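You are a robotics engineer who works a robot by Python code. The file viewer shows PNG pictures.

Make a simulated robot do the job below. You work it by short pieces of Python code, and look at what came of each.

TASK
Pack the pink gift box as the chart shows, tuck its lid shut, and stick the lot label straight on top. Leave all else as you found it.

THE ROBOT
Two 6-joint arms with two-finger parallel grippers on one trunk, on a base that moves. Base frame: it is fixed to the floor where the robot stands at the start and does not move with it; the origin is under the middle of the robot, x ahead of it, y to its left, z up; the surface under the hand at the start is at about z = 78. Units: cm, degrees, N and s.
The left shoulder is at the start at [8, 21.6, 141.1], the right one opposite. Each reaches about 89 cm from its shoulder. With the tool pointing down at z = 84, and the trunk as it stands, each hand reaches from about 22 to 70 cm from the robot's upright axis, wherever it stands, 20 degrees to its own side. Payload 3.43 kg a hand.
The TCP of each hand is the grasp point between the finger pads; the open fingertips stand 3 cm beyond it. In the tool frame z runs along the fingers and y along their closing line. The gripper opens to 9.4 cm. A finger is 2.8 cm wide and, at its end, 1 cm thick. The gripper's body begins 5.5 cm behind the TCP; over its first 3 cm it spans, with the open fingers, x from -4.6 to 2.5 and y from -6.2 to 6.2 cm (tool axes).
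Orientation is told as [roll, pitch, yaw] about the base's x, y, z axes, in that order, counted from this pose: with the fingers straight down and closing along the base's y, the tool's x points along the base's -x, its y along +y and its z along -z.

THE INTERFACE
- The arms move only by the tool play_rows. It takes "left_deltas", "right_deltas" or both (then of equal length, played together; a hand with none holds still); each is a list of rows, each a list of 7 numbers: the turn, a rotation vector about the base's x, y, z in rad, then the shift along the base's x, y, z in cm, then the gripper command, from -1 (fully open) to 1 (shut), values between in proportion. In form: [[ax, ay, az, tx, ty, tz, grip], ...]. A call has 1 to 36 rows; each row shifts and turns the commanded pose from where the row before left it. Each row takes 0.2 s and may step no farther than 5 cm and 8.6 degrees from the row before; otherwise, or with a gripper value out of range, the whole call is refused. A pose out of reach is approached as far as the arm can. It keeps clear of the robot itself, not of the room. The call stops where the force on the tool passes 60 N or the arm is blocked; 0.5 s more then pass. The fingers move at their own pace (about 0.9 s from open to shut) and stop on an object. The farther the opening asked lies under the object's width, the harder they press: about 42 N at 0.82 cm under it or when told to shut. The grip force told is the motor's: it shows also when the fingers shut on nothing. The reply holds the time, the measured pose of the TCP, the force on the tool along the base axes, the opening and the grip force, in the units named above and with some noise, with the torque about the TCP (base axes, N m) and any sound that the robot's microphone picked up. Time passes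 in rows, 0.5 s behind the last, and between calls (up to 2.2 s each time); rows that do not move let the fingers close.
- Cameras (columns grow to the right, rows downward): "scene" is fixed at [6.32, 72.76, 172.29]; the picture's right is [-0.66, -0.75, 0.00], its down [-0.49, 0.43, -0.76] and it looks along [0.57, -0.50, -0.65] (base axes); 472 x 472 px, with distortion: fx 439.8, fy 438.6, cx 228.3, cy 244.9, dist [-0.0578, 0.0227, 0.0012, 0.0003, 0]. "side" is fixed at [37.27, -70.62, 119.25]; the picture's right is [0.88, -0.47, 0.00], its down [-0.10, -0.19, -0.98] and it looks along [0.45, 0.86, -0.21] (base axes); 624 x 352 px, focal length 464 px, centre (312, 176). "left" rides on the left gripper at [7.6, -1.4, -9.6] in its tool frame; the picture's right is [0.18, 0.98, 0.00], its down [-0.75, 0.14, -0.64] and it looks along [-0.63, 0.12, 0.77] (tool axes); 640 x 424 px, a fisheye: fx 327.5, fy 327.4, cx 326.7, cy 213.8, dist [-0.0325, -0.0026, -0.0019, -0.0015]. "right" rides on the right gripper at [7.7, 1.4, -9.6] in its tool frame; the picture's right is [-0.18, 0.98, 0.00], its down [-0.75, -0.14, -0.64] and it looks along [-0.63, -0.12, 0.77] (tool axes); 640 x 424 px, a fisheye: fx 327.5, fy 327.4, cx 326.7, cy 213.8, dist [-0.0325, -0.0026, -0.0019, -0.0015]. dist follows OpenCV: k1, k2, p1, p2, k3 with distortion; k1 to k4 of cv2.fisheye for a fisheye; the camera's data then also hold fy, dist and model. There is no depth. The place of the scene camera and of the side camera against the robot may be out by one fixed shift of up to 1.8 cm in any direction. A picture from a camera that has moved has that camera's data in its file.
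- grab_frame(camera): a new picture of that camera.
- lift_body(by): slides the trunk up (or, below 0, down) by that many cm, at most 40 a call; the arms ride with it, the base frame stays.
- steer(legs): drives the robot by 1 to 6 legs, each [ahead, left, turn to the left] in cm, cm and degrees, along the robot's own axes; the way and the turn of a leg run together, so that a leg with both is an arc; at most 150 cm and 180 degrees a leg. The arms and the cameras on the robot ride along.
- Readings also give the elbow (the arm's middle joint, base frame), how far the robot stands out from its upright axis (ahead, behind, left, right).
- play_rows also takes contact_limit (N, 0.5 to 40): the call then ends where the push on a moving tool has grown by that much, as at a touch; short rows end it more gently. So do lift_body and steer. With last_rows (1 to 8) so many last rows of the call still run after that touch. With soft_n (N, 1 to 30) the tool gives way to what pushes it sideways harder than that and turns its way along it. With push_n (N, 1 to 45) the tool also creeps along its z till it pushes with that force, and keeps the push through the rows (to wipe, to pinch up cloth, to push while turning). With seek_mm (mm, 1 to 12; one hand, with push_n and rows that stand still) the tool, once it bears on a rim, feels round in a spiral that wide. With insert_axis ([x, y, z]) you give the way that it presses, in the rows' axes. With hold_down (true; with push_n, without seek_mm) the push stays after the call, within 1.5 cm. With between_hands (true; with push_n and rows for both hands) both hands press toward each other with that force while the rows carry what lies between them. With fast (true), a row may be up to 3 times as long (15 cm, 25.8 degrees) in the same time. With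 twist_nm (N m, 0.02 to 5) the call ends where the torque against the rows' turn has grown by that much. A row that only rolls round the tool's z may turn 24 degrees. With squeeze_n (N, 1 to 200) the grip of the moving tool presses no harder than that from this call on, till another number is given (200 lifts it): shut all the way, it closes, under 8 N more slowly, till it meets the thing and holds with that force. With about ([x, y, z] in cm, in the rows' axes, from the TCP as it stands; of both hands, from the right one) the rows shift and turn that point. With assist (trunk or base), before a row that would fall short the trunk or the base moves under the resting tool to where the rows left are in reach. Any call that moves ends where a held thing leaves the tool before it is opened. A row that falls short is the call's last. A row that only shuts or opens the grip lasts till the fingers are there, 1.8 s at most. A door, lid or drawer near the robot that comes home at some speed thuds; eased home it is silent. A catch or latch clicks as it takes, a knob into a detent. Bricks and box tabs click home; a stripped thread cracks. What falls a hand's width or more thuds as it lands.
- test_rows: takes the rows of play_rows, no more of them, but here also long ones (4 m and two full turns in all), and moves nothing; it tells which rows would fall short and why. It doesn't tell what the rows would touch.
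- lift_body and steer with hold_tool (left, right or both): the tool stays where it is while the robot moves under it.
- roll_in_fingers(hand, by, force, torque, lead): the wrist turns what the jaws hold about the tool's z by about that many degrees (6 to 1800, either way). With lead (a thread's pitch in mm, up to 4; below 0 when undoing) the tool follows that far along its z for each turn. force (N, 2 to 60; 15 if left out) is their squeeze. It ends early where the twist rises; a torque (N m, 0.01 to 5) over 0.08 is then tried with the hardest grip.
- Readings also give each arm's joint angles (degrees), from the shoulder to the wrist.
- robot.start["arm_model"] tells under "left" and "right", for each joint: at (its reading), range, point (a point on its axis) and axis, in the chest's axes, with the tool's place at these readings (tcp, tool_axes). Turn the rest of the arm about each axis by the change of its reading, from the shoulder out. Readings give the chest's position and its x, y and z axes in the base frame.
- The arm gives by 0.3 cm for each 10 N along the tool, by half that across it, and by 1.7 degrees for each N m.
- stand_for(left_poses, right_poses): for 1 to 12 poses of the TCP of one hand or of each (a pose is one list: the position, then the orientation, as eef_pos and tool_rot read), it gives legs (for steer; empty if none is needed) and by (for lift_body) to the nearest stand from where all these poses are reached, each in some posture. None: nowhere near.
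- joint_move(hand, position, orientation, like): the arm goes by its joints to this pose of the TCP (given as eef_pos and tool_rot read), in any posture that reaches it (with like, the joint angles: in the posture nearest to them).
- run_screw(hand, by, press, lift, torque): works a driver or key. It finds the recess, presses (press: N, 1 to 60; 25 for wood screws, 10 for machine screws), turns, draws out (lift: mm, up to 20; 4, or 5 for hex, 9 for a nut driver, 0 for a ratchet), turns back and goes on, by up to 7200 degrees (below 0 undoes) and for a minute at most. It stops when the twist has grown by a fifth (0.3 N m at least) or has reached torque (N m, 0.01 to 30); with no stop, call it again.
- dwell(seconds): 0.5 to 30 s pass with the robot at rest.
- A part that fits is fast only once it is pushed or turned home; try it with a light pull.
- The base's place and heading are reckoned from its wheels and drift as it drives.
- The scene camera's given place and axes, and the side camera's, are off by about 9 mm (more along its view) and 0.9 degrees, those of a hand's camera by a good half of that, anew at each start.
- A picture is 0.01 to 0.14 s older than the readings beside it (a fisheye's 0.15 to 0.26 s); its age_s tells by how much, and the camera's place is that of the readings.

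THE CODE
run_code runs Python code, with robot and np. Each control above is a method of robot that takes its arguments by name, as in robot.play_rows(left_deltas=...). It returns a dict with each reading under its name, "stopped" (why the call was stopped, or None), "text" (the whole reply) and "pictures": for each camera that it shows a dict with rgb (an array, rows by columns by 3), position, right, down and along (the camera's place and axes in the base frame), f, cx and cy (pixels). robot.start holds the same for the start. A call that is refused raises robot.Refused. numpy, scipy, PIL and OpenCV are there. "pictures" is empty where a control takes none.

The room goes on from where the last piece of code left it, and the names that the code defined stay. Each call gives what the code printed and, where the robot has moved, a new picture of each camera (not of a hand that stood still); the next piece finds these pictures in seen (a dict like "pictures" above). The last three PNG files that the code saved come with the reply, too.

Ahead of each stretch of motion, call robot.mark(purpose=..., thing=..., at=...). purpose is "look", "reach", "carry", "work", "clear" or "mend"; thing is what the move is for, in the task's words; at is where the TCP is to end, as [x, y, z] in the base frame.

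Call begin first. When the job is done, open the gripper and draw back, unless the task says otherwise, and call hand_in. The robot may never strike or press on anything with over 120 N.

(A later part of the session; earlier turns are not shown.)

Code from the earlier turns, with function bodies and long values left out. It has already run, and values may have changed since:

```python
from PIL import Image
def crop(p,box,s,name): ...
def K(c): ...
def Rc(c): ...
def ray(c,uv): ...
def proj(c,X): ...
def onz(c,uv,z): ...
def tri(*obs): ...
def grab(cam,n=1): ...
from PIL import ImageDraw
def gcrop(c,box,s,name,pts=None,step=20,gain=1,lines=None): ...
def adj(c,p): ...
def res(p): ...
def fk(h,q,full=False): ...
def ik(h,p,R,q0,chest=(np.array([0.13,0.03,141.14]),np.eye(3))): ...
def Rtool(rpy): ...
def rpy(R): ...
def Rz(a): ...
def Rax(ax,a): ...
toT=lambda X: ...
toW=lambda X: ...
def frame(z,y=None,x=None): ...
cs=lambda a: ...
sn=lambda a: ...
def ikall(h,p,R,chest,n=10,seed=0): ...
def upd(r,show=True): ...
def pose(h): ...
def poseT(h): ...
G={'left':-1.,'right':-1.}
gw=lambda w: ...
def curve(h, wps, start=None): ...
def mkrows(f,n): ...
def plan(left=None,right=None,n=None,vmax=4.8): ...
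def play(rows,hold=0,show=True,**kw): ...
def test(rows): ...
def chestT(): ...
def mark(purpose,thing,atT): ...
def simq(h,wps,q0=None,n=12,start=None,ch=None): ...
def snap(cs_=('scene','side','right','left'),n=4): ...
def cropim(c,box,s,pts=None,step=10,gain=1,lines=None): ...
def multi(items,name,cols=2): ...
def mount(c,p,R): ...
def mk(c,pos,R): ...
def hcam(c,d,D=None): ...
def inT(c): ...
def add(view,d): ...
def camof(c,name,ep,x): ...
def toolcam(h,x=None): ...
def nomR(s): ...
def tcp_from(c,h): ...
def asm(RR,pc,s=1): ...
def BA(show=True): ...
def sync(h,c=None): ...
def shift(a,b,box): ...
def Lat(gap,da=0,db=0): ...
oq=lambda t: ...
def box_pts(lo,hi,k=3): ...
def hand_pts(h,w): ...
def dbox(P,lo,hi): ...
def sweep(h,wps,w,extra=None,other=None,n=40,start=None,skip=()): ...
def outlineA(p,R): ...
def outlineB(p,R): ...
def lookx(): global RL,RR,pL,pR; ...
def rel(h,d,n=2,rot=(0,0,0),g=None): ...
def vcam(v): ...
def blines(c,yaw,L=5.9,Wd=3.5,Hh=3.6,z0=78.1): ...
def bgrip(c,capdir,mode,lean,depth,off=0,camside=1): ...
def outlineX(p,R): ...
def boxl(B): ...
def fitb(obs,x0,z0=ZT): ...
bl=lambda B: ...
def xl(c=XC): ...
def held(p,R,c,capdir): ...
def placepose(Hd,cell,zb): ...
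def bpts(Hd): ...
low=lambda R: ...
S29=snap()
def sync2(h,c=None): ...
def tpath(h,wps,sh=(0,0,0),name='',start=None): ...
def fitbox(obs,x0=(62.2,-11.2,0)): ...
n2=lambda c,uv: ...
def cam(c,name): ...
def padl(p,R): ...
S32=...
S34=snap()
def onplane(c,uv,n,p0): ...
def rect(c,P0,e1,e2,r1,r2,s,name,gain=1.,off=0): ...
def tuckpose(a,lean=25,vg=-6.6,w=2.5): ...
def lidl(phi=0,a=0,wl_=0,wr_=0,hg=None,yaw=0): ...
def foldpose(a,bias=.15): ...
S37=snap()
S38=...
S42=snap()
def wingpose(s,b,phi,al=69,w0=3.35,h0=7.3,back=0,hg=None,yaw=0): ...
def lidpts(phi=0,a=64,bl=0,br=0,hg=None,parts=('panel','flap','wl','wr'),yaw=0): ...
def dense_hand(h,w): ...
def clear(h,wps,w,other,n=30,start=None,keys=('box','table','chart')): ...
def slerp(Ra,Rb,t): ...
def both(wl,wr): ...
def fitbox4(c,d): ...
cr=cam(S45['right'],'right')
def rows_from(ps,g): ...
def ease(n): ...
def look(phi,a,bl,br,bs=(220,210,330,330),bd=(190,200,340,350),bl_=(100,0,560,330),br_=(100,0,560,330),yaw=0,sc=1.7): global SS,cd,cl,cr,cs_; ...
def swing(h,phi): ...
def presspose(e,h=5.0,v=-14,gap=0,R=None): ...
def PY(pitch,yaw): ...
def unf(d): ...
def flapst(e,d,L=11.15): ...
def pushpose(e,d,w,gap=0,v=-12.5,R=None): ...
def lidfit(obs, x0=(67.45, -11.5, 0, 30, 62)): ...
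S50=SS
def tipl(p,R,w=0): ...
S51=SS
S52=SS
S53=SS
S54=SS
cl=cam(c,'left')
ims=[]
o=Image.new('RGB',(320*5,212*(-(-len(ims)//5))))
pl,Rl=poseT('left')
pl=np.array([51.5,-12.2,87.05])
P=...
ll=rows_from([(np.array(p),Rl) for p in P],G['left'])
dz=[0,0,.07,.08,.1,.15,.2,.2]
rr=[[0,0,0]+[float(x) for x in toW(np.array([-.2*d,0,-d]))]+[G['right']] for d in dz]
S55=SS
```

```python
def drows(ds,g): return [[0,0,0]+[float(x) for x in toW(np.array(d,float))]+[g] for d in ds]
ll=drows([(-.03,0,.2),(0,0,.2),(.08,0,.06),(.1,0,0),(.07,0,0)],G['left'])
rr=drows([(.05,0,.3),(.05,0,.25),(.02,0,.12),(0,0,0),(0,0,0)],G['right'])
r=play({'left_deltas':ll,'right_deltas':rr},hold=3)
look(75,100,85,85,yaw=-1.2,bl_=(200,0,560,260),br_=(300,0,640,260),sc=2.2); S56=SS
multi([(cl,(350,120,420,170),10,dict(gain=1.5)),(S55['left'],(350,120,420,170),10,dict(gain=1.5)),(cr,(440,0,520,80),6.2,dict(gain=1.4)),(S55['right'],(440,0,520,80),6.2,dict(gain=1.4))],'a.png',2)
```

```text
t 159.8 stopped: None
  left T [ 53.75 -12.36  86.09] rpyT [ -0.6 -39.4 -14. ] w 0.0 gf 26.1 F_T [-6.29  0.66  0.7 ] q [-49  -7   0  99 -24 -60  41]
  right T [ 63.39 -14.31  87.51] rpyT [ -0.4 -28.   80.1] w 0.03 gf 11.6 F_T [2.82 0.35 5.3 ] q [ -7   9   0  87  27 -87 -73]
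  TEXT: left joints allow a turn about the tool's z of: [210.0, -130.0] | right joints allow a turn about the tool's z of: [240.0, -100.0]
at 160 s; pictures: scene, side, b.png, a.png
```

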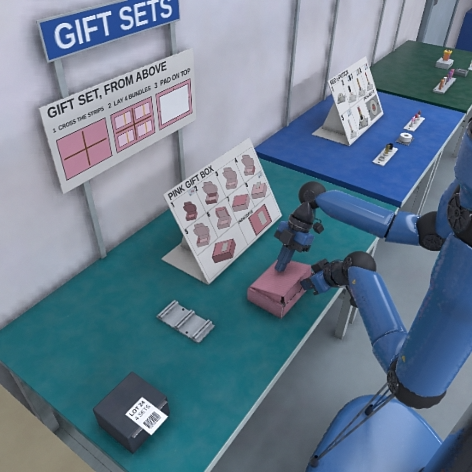

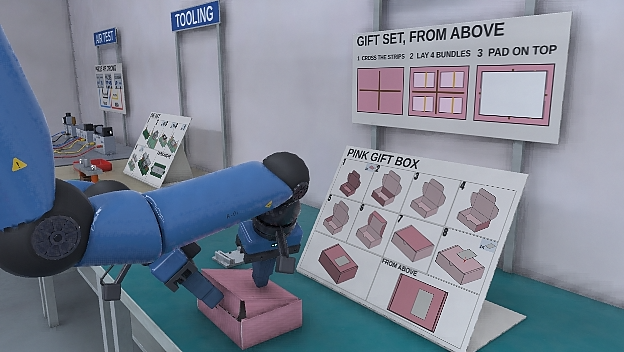

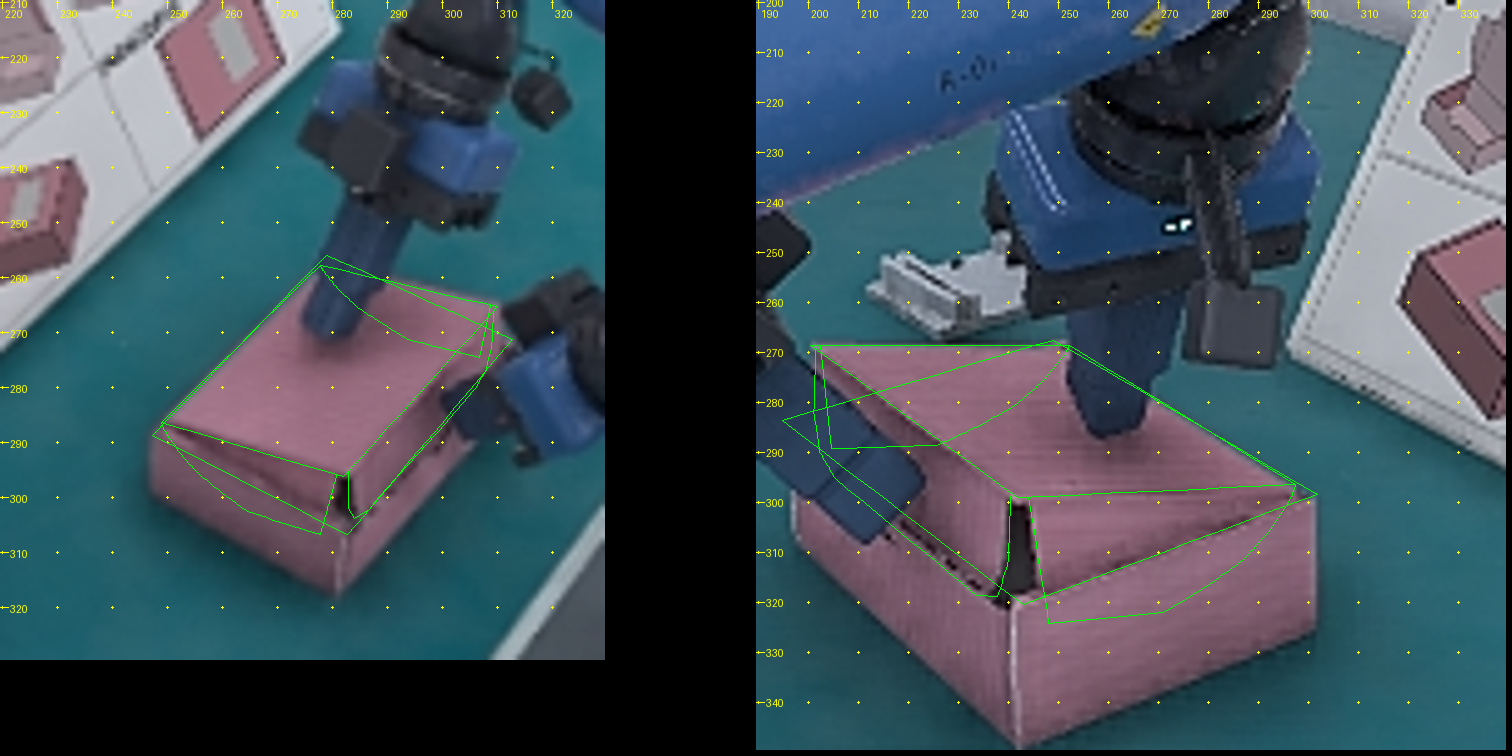

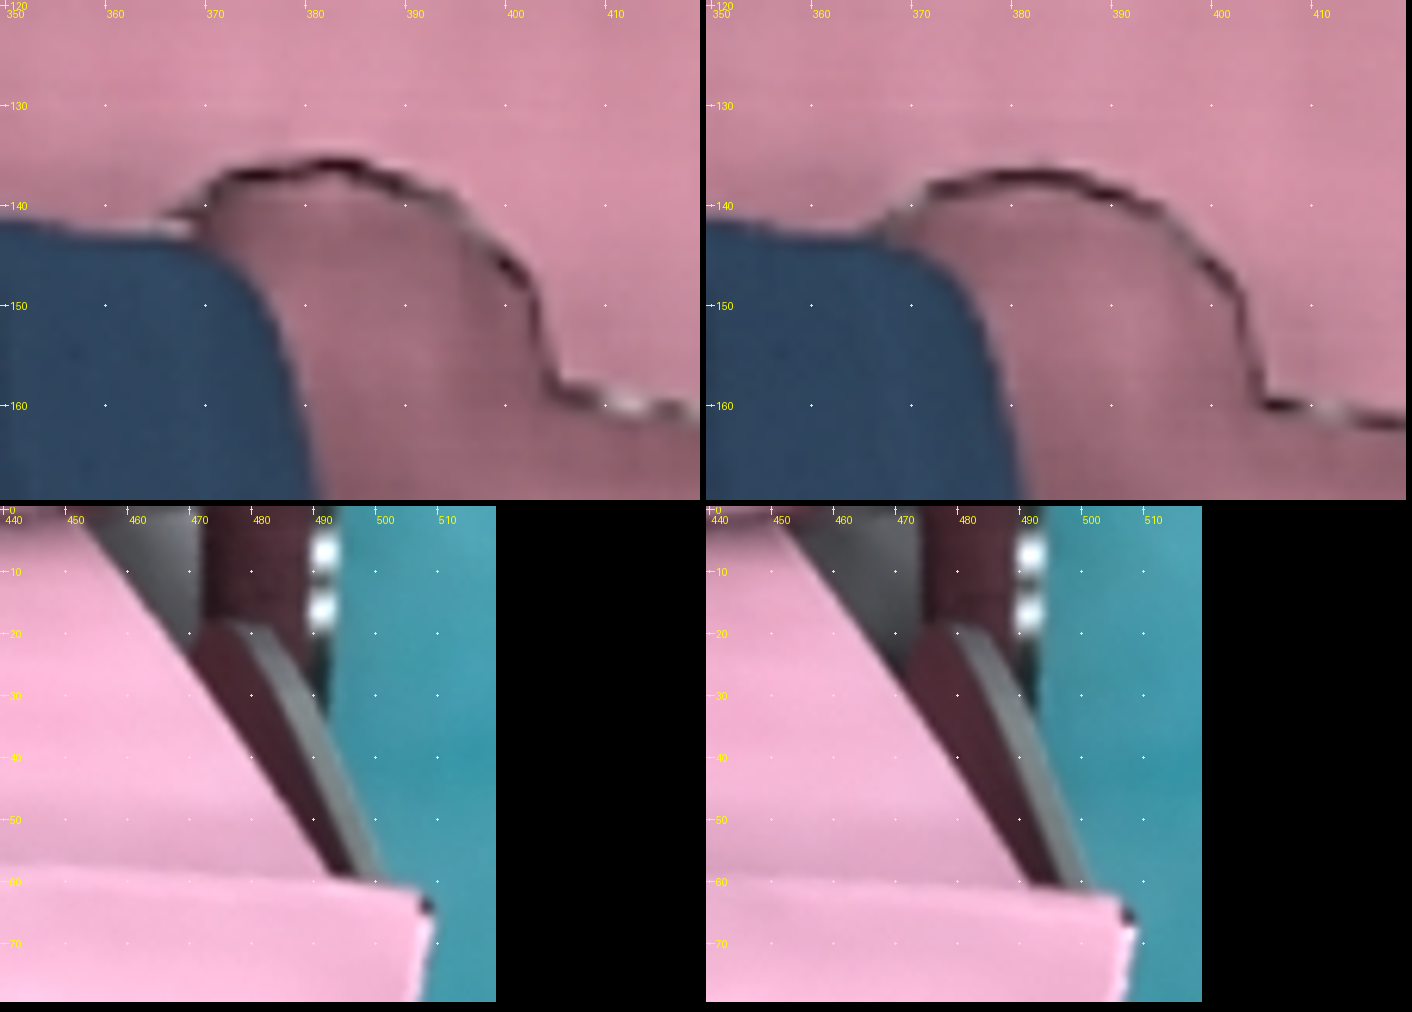

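```python
for nm,S,xp,xw in(('S55',S55,474.5,491.5),('S56',S56,472,491.5)):
    c=cam(S['right'],'right'); print(nm,'pad edge',onz(c,[(xp,2),(xp,18)],81.9).round(2).tolist(),'wall mid',onz(c,[(xw,2),(xw,18)],82.9).round(2).tolist())
multi([(S['right'],(440,0,520,80),4,dict(gain=1.7)) for S in(S50,S51,S52,S53,S54,S55,S56)]+[(S56['side'],(228,292,256,326),9.4,dict(gain=3))],'a.png',4)
```

```text
S55 pad edge [[55.8, -18.39, 81.9], [55.83, -17.59, 81.9]] wall mid [[55.55, -19.02, 82.9], [55.55, -18.28, 82.9]]
S56 pad edge [[55.99, -18.26, 81.9], [56.02, -17.45, 81.9]] wall mid [[55.62, -18.87, 82.9], [55.62, -18.12, 82.9]]
at 160 s; pictures: a.png
```

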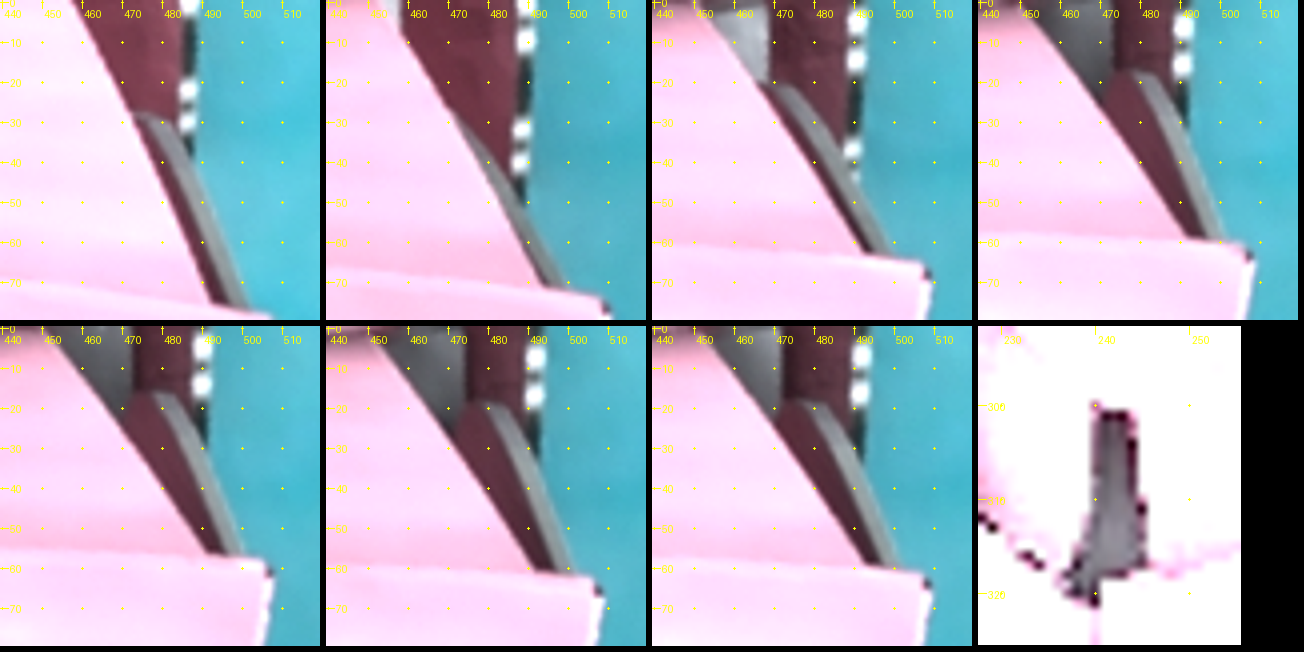

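```python
mark('mend','pad under the tuck flap',poseT('left')[0]+[.3,0,0])
ll=drows([(.11,0,.02)]*3,G['left']); rr=drows([(0,0,0)]*3,G['right'])
r=play({'left_deltas':ll,'right_deltas':rr},hold=3)
look(75,104,85,85,yaw=-1.2,bl_=(200,0,560,260),br_=(300,0,640,260),sc=2.2); S57=SS
multi([(cl,(350,120,420,170),10,dict(gain=1.5)),(S56['left'],(350,120,420,170),10,dict(gain=1.5)),(cr,(440,0,520,80),6.2,dict(gain=1.7)),(S56['right'],(440,0,520,80),6.2,dict(gain=1.7))],'a.png',2)
```

```text
t 161.1 stopped: None
  left T [ 53.95 -12.36  86.11] rpyT [ -0.7 -39.2 -13.9] w 0.0 gf 26.1 F_T [-6.    1.11 -1.3 ] q [-48  -7   0  98 -24 -60  41]
  right T [ 63.41 -14.32  87.53] rpyT [ -0.3 -28.2  80.1] w 0.03 gf 11.7 F_T [2.26 1.58 5.9 ] q [ -7   9   0  87  27 -87 -73]
  TEXT: left joints allow a turn about the tool's z of: [210.0, -130.0] | right joints allow a turn about the tool's z of: [240.0, -100.0]
at 161 s; pictures: scene, side, b.png, a.png
```

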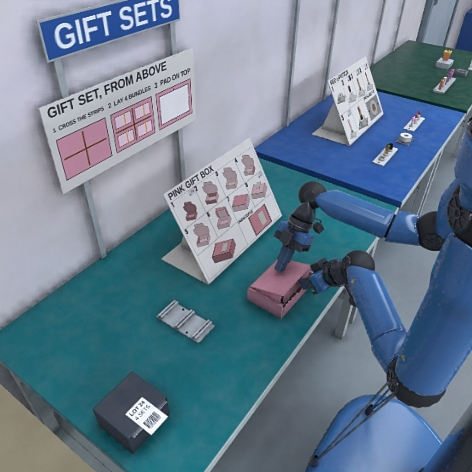

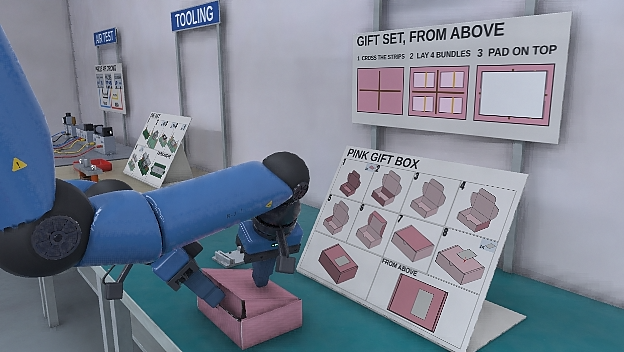

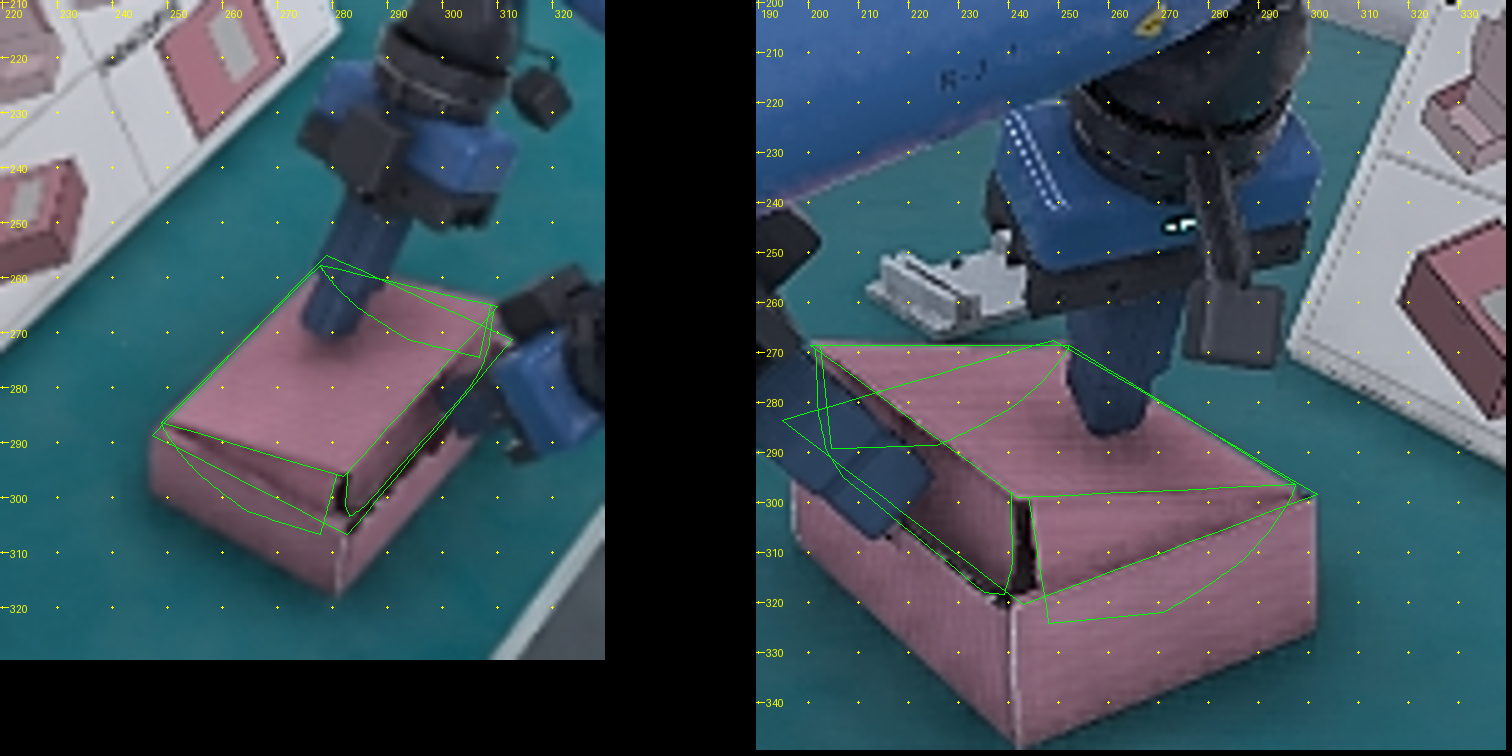

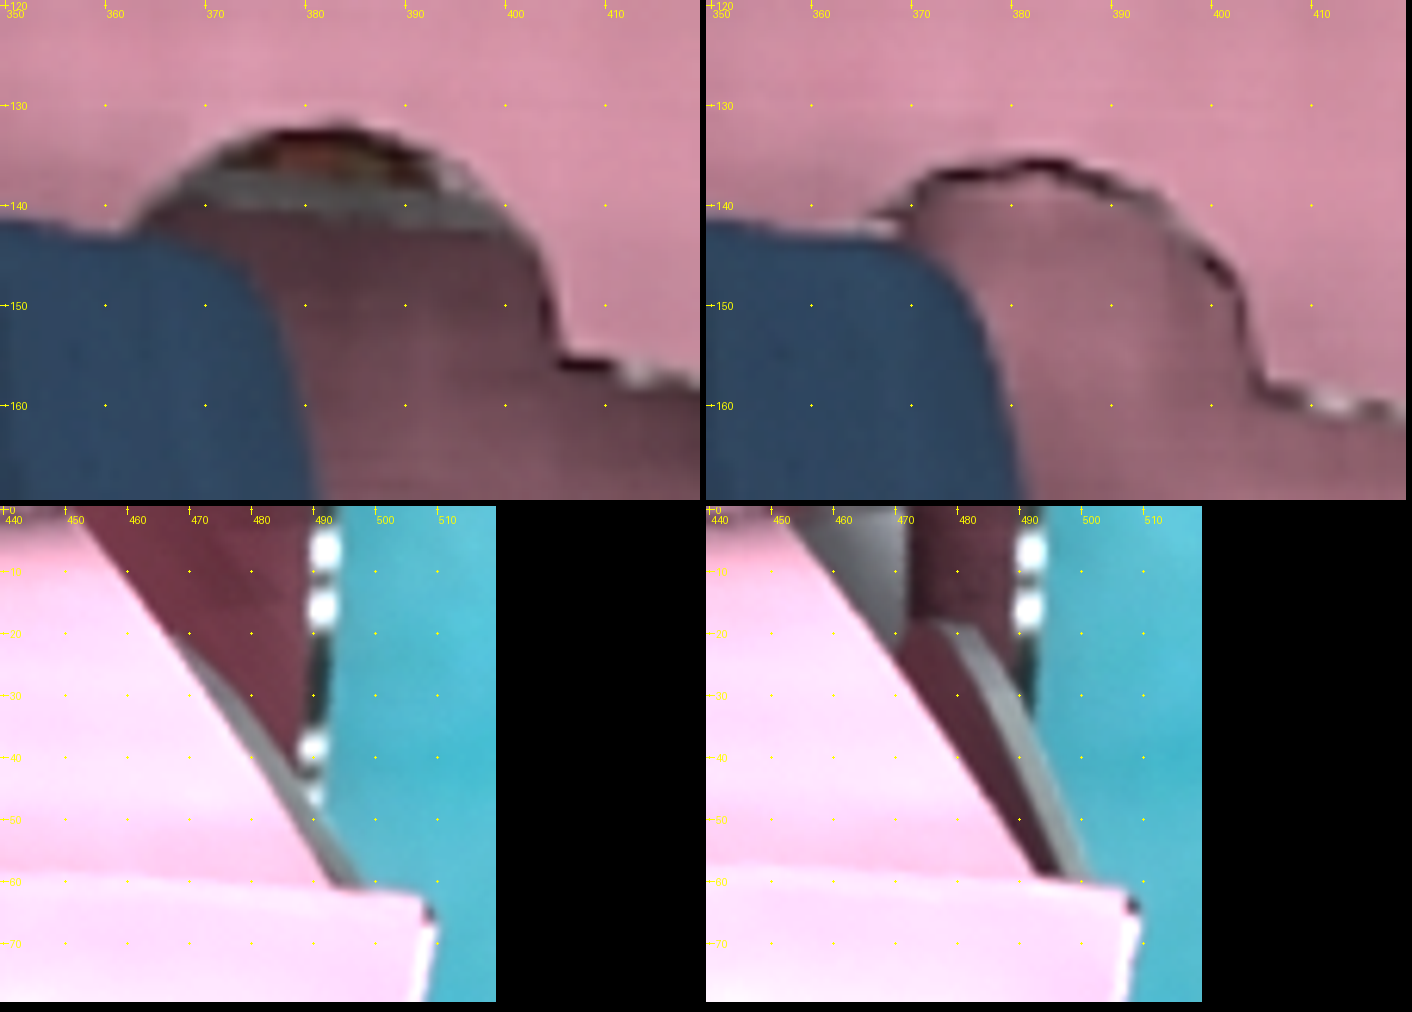

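```python
ll=drows([(-.03,0,.15),(-.03,0,.15),(-.02,0,.13),(-.02,0,.12)],G['left']); rr=drows([(0,0,.04),(.02,0,.1),(.03,0,.1),(.03,0,.1)],G['right'])
r=play({'left_deltas':ll,'right_deltas':rr},hold=3)
look(72,104,85,85,yaw=-1.2,bl_=(200,0,560,260),br_=(300,0,640,260),sc=2.2); S58=SS
multi([(cl,(350,112,420,162),10,dict(gain=1.5)),(S57['left'],(350,112,420,162),10,dict(gain=1.5)),(cr,(440,0,520,80),6.2,dict(gain=1.7)),(S57['right'],(440,0,520,80),6.2,dict(gain=1.7))],'a.png',2)
```

```text
t 162.7 stopped: None
  left T [ 54.07 -12.37  86.67] rpyT [ -0.7 -39.2 -13.9] w 0.0 gf 26.5 F_T [-3.    0.81 -1.6 ] q [-48  -7   0  99 -24 -60  40]
  right T [ 63.49 -14.3   87.87] rpyT [ -0.5 -28.   80.3] w 0.03 gf 11.7 F_T [ 4.06 -1.12  3.4 ] q [ -7   9   0  88  27 -88 -72]
  TEXT: left joints allow a turn about the tool's z of: [210.0, -130.0] | right joints allow a turn about the tool's z of: [240.0, -100.0]
at 163 s; pictures: scene, left, side, b.png, a.png
```

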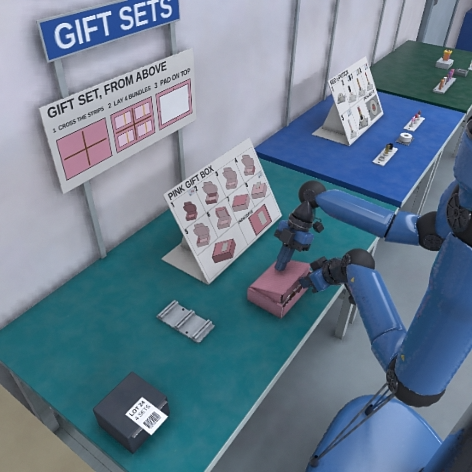

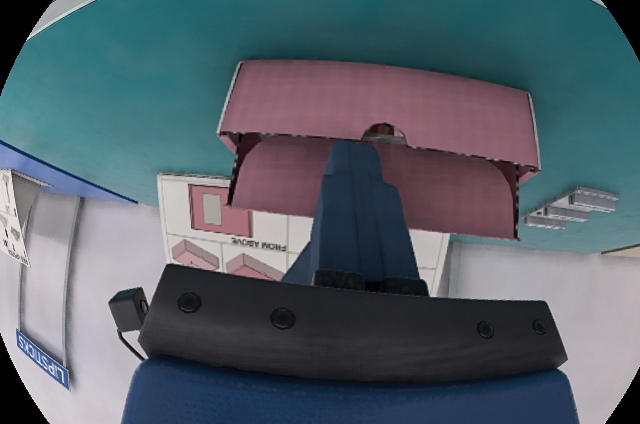

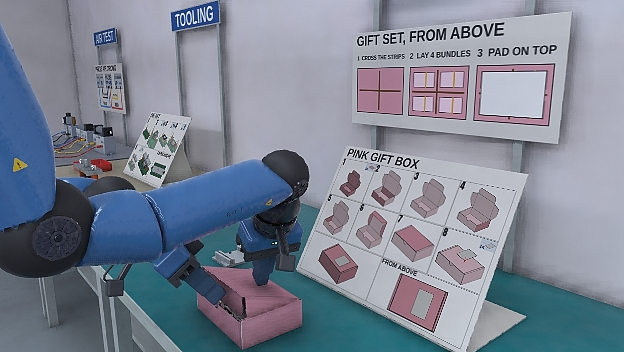

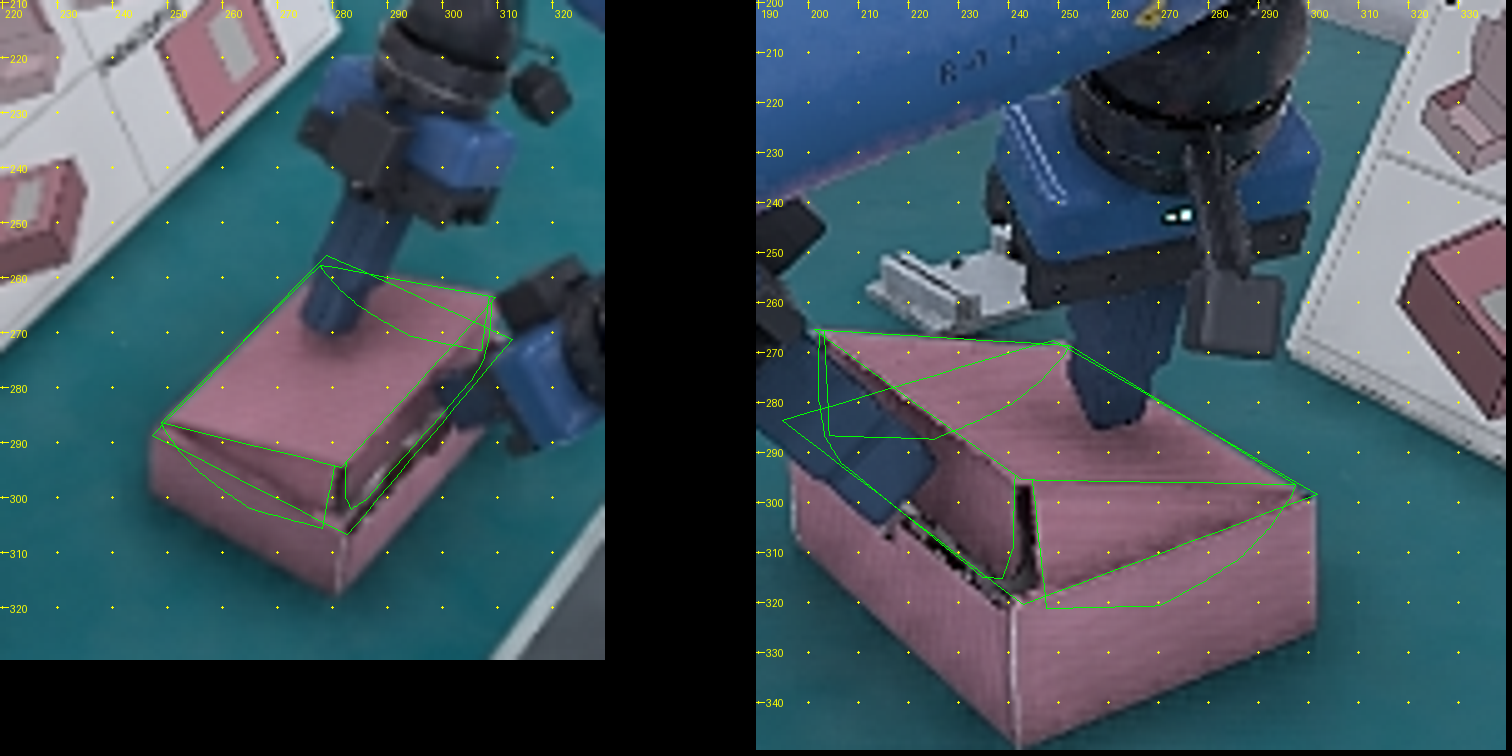

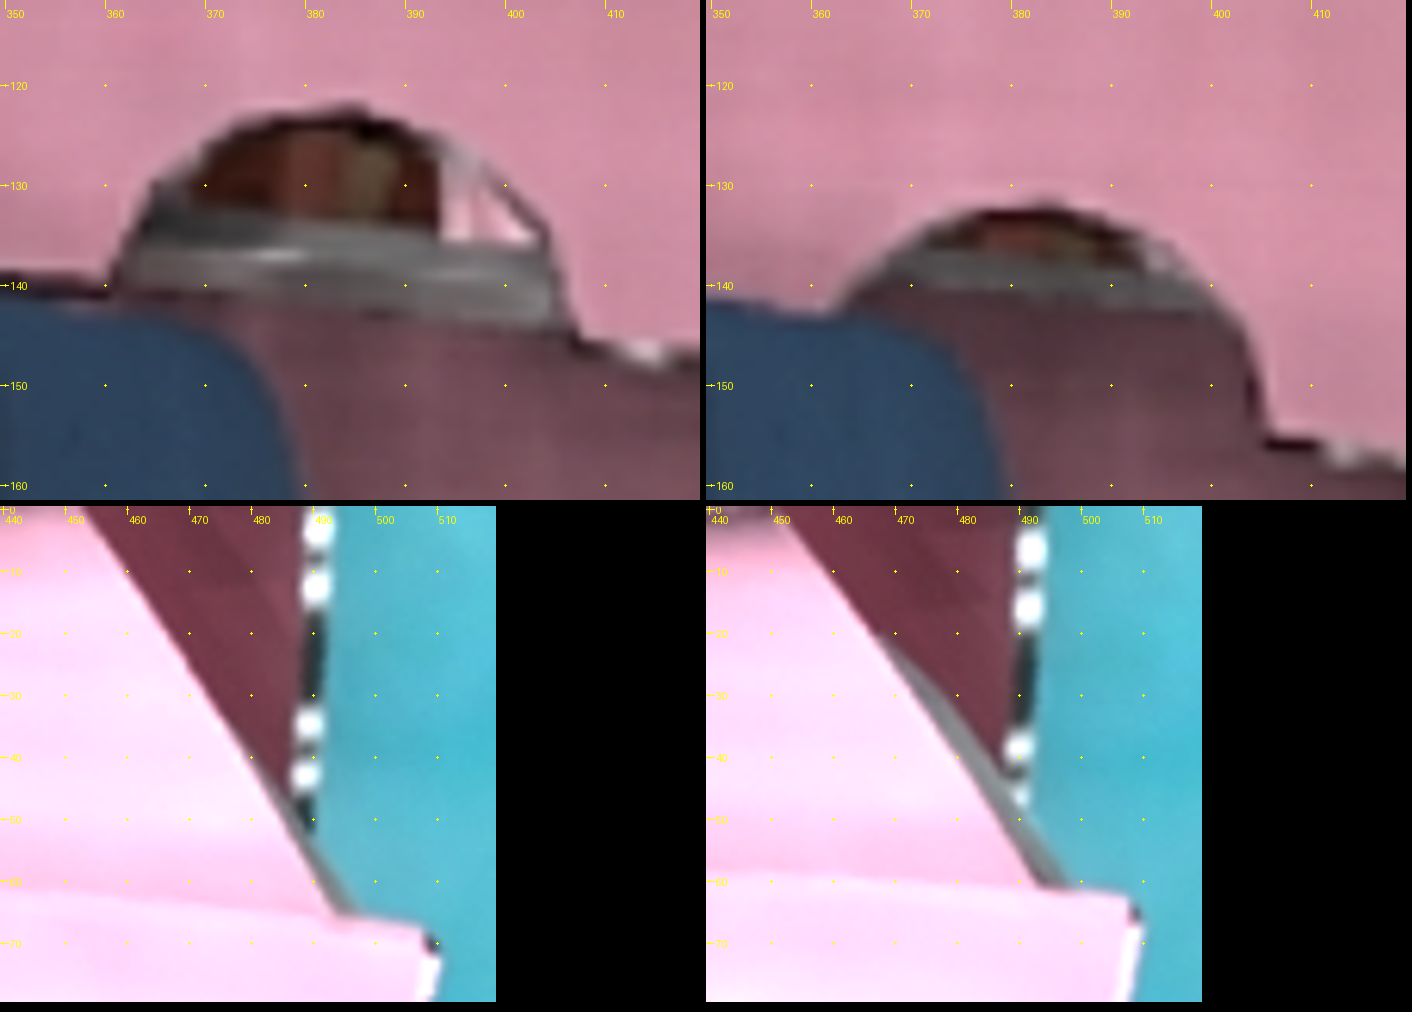

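```python
ll=drows([(-.15,0,0),(-.2,0,0),(-.25,0,0),(-.25,0,0),(-.35,0,0),(-.6,.1,.1)],G['left'])
r=play({'left_deltas':ll},hold=3)
look(72,96,85,85,yaw=-1.2,bl_=(200,0,560,260),br_=(300,0,640,260),sc=2.2); S59=SS
multi([(cl,(345,112,415,162),10,dict(gain=1.5)),(S58['left'],(350,112,420,162),10,dict(gain=1.5)),(cr,(440,0,520,80),6.2,dict(gain=1.7)),(S58['right'],(440,0,520,80),6.2,dict(gain=1.7))],'a.png',2)
```

```text
t 164.7 stopped: None
  left T [ 52.28 -12.28  86.74] rpyT [ -0.7 -39.6 -13.9] w 0.0 gf 26.1 F_T [ 0.78 -0.16  0.5 ] q [-51  -8   0 101 -25 -61  43]
  right T [ 63.58 -14.23  87.7 ] rpyT [ -0.3 -28.   80.2] w 0.03 gf 11.7 F_T [ 2.04 -1.02  2.  ] q [ -7   9   0  87  27 -88 -72]
  TEXT: left joints allow a turn about the tool's z of: [210.0, -130.0]
at 165 s; pictures: scene, left, side, b.png, a.png
```

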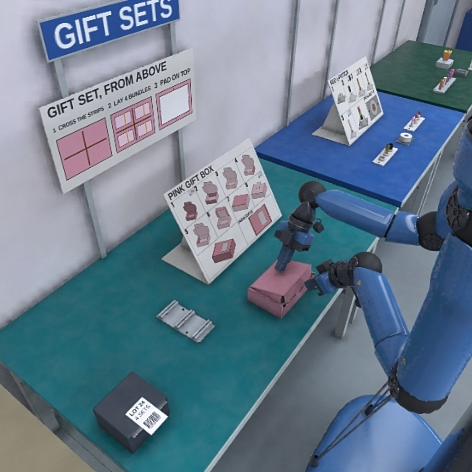

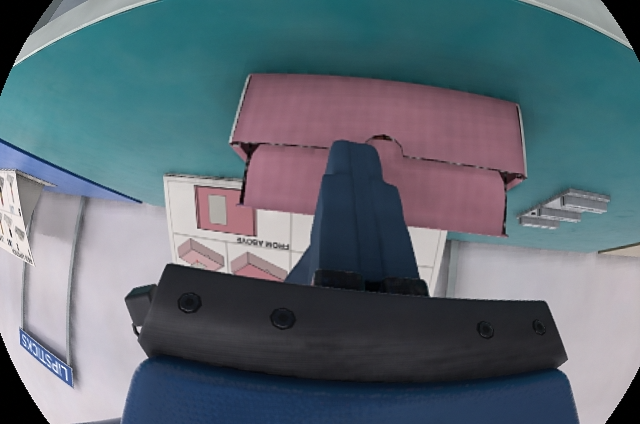

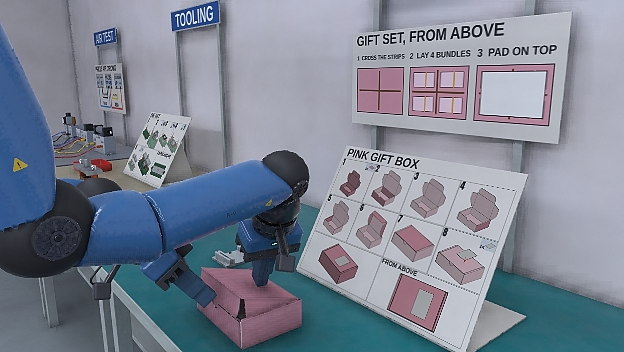

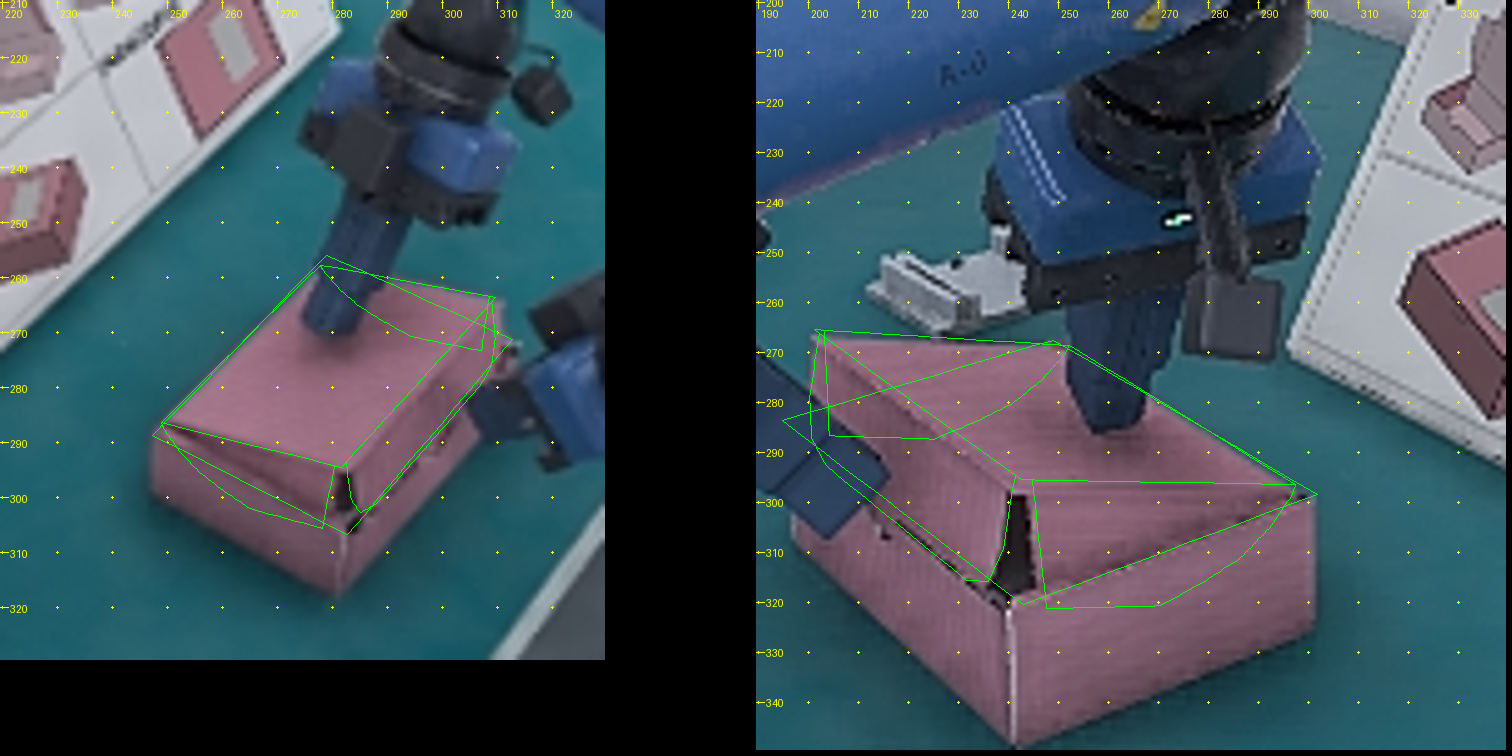

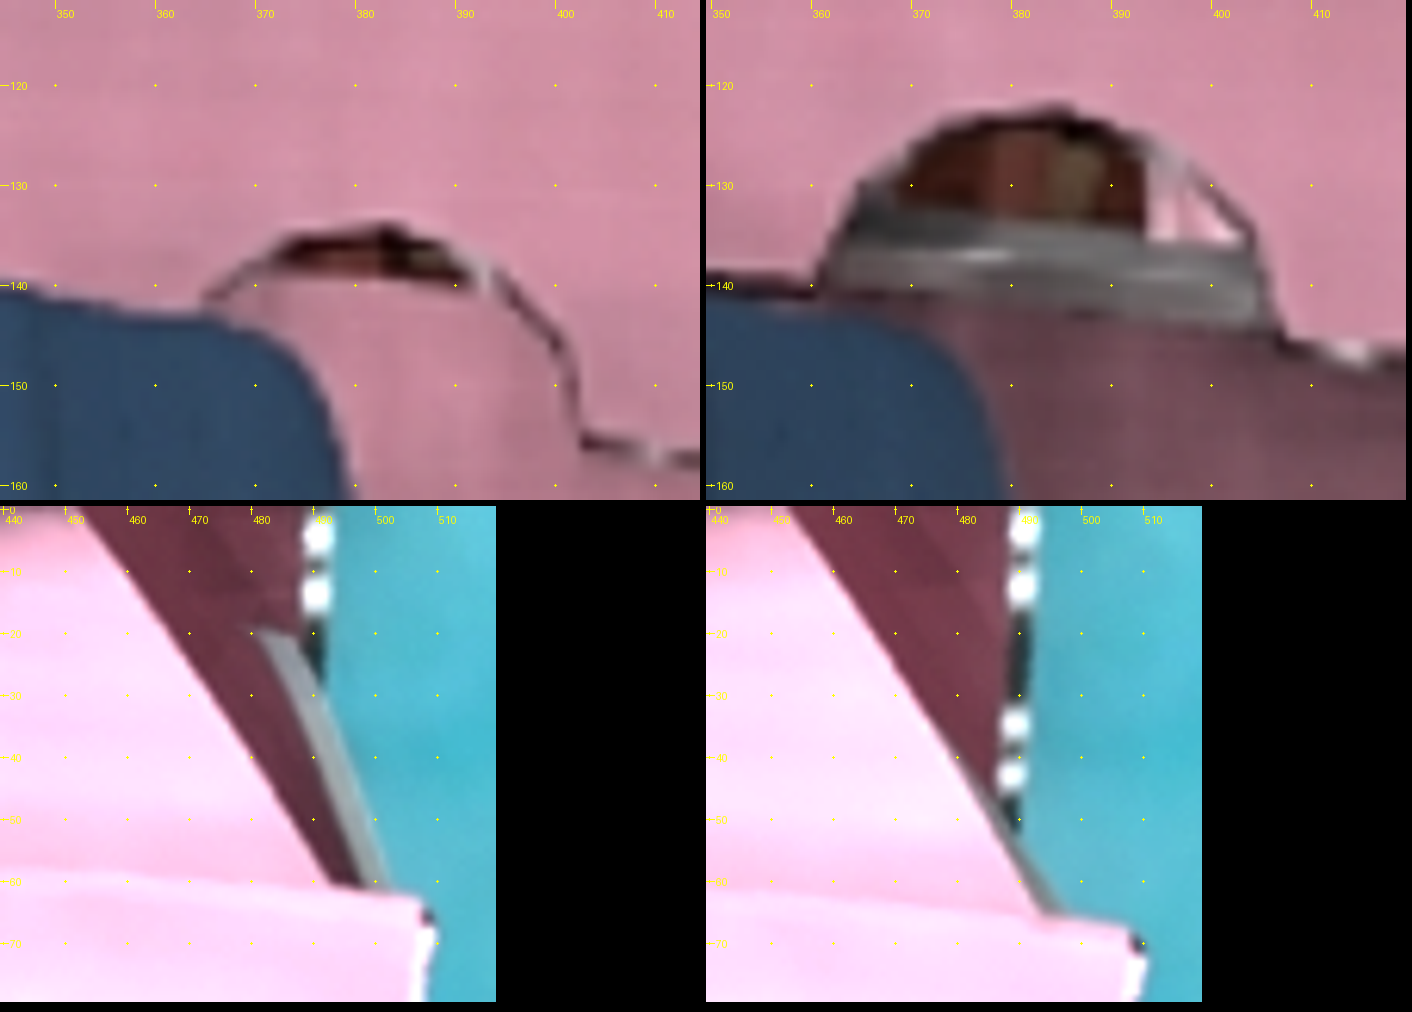

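```python
mark('work','lid of the pink gift box',poseT('right')[0]+[-.2,0,-1.5])
r=play(rel('right',(-.22,0,-1.5),n=7),hold=2,contact_limit=10)
look(90,90,85,85,yaw=-1.2,bl_=(200,0,560,260),br_=(140,0,640,260),sc=2.0); S60=SS
```

```text
t 166.6 stopped: None
  left T [ 52.27 -12.29  86.76] rpyT [ -0.7 -39.6 -13.9] w 0.0 gf 26.1 F_T [ 0.18 -0.14 -0.3 ] q [-51  -8   0 101 -25 -61  43]
  right T [ 63.13 -14.29  86.32] rpyT [  0.  -28.1  80. ] w 0.03 gf 11.5 F_T [-1.02  1.02  3.5 ] q [ -7   9   0  85  27 -86 -73]
  TEXT: right joints allow a turn about the tool's z of: [240.0, -90.0]
at 167 s; pictures: scene, right, side, b.png
```

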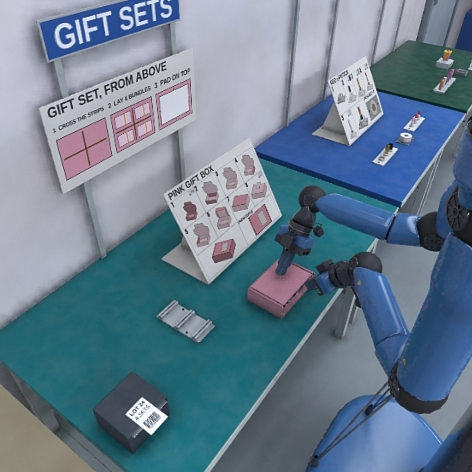

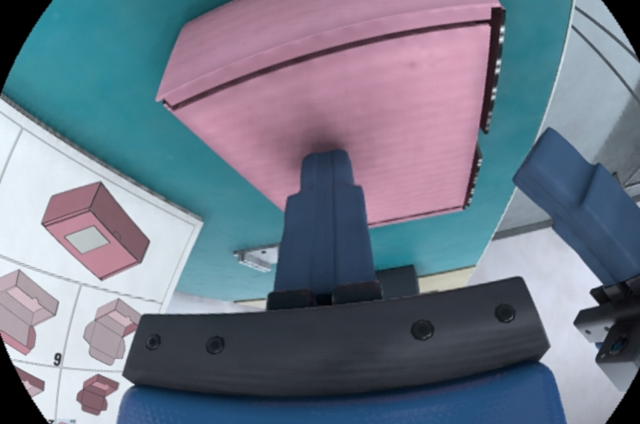

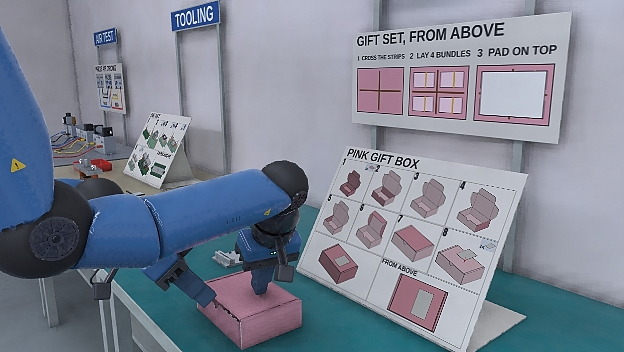

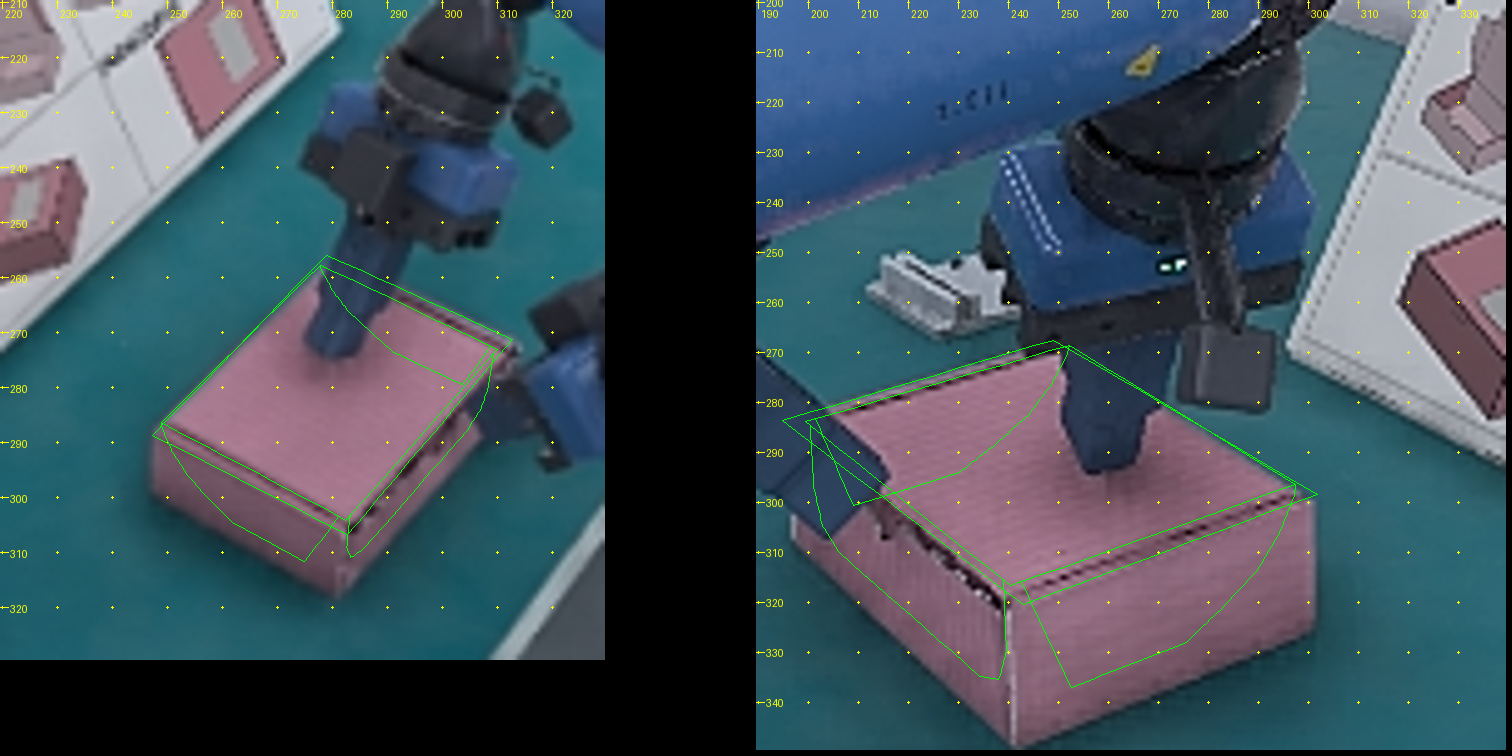

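```python
multi([(cl,(220,120,300,190),8,dict(gain=1.3)),(cl,(460,140,540,210),8,dict(gain=1.3)),(cr,(450,0,520,70),8,dict(gain=1.2)),(cr,(430,160,500,230),8,dict(gain=1.2))],'a.png',2)
```

```text
at 167 s; pictures: a.png
```

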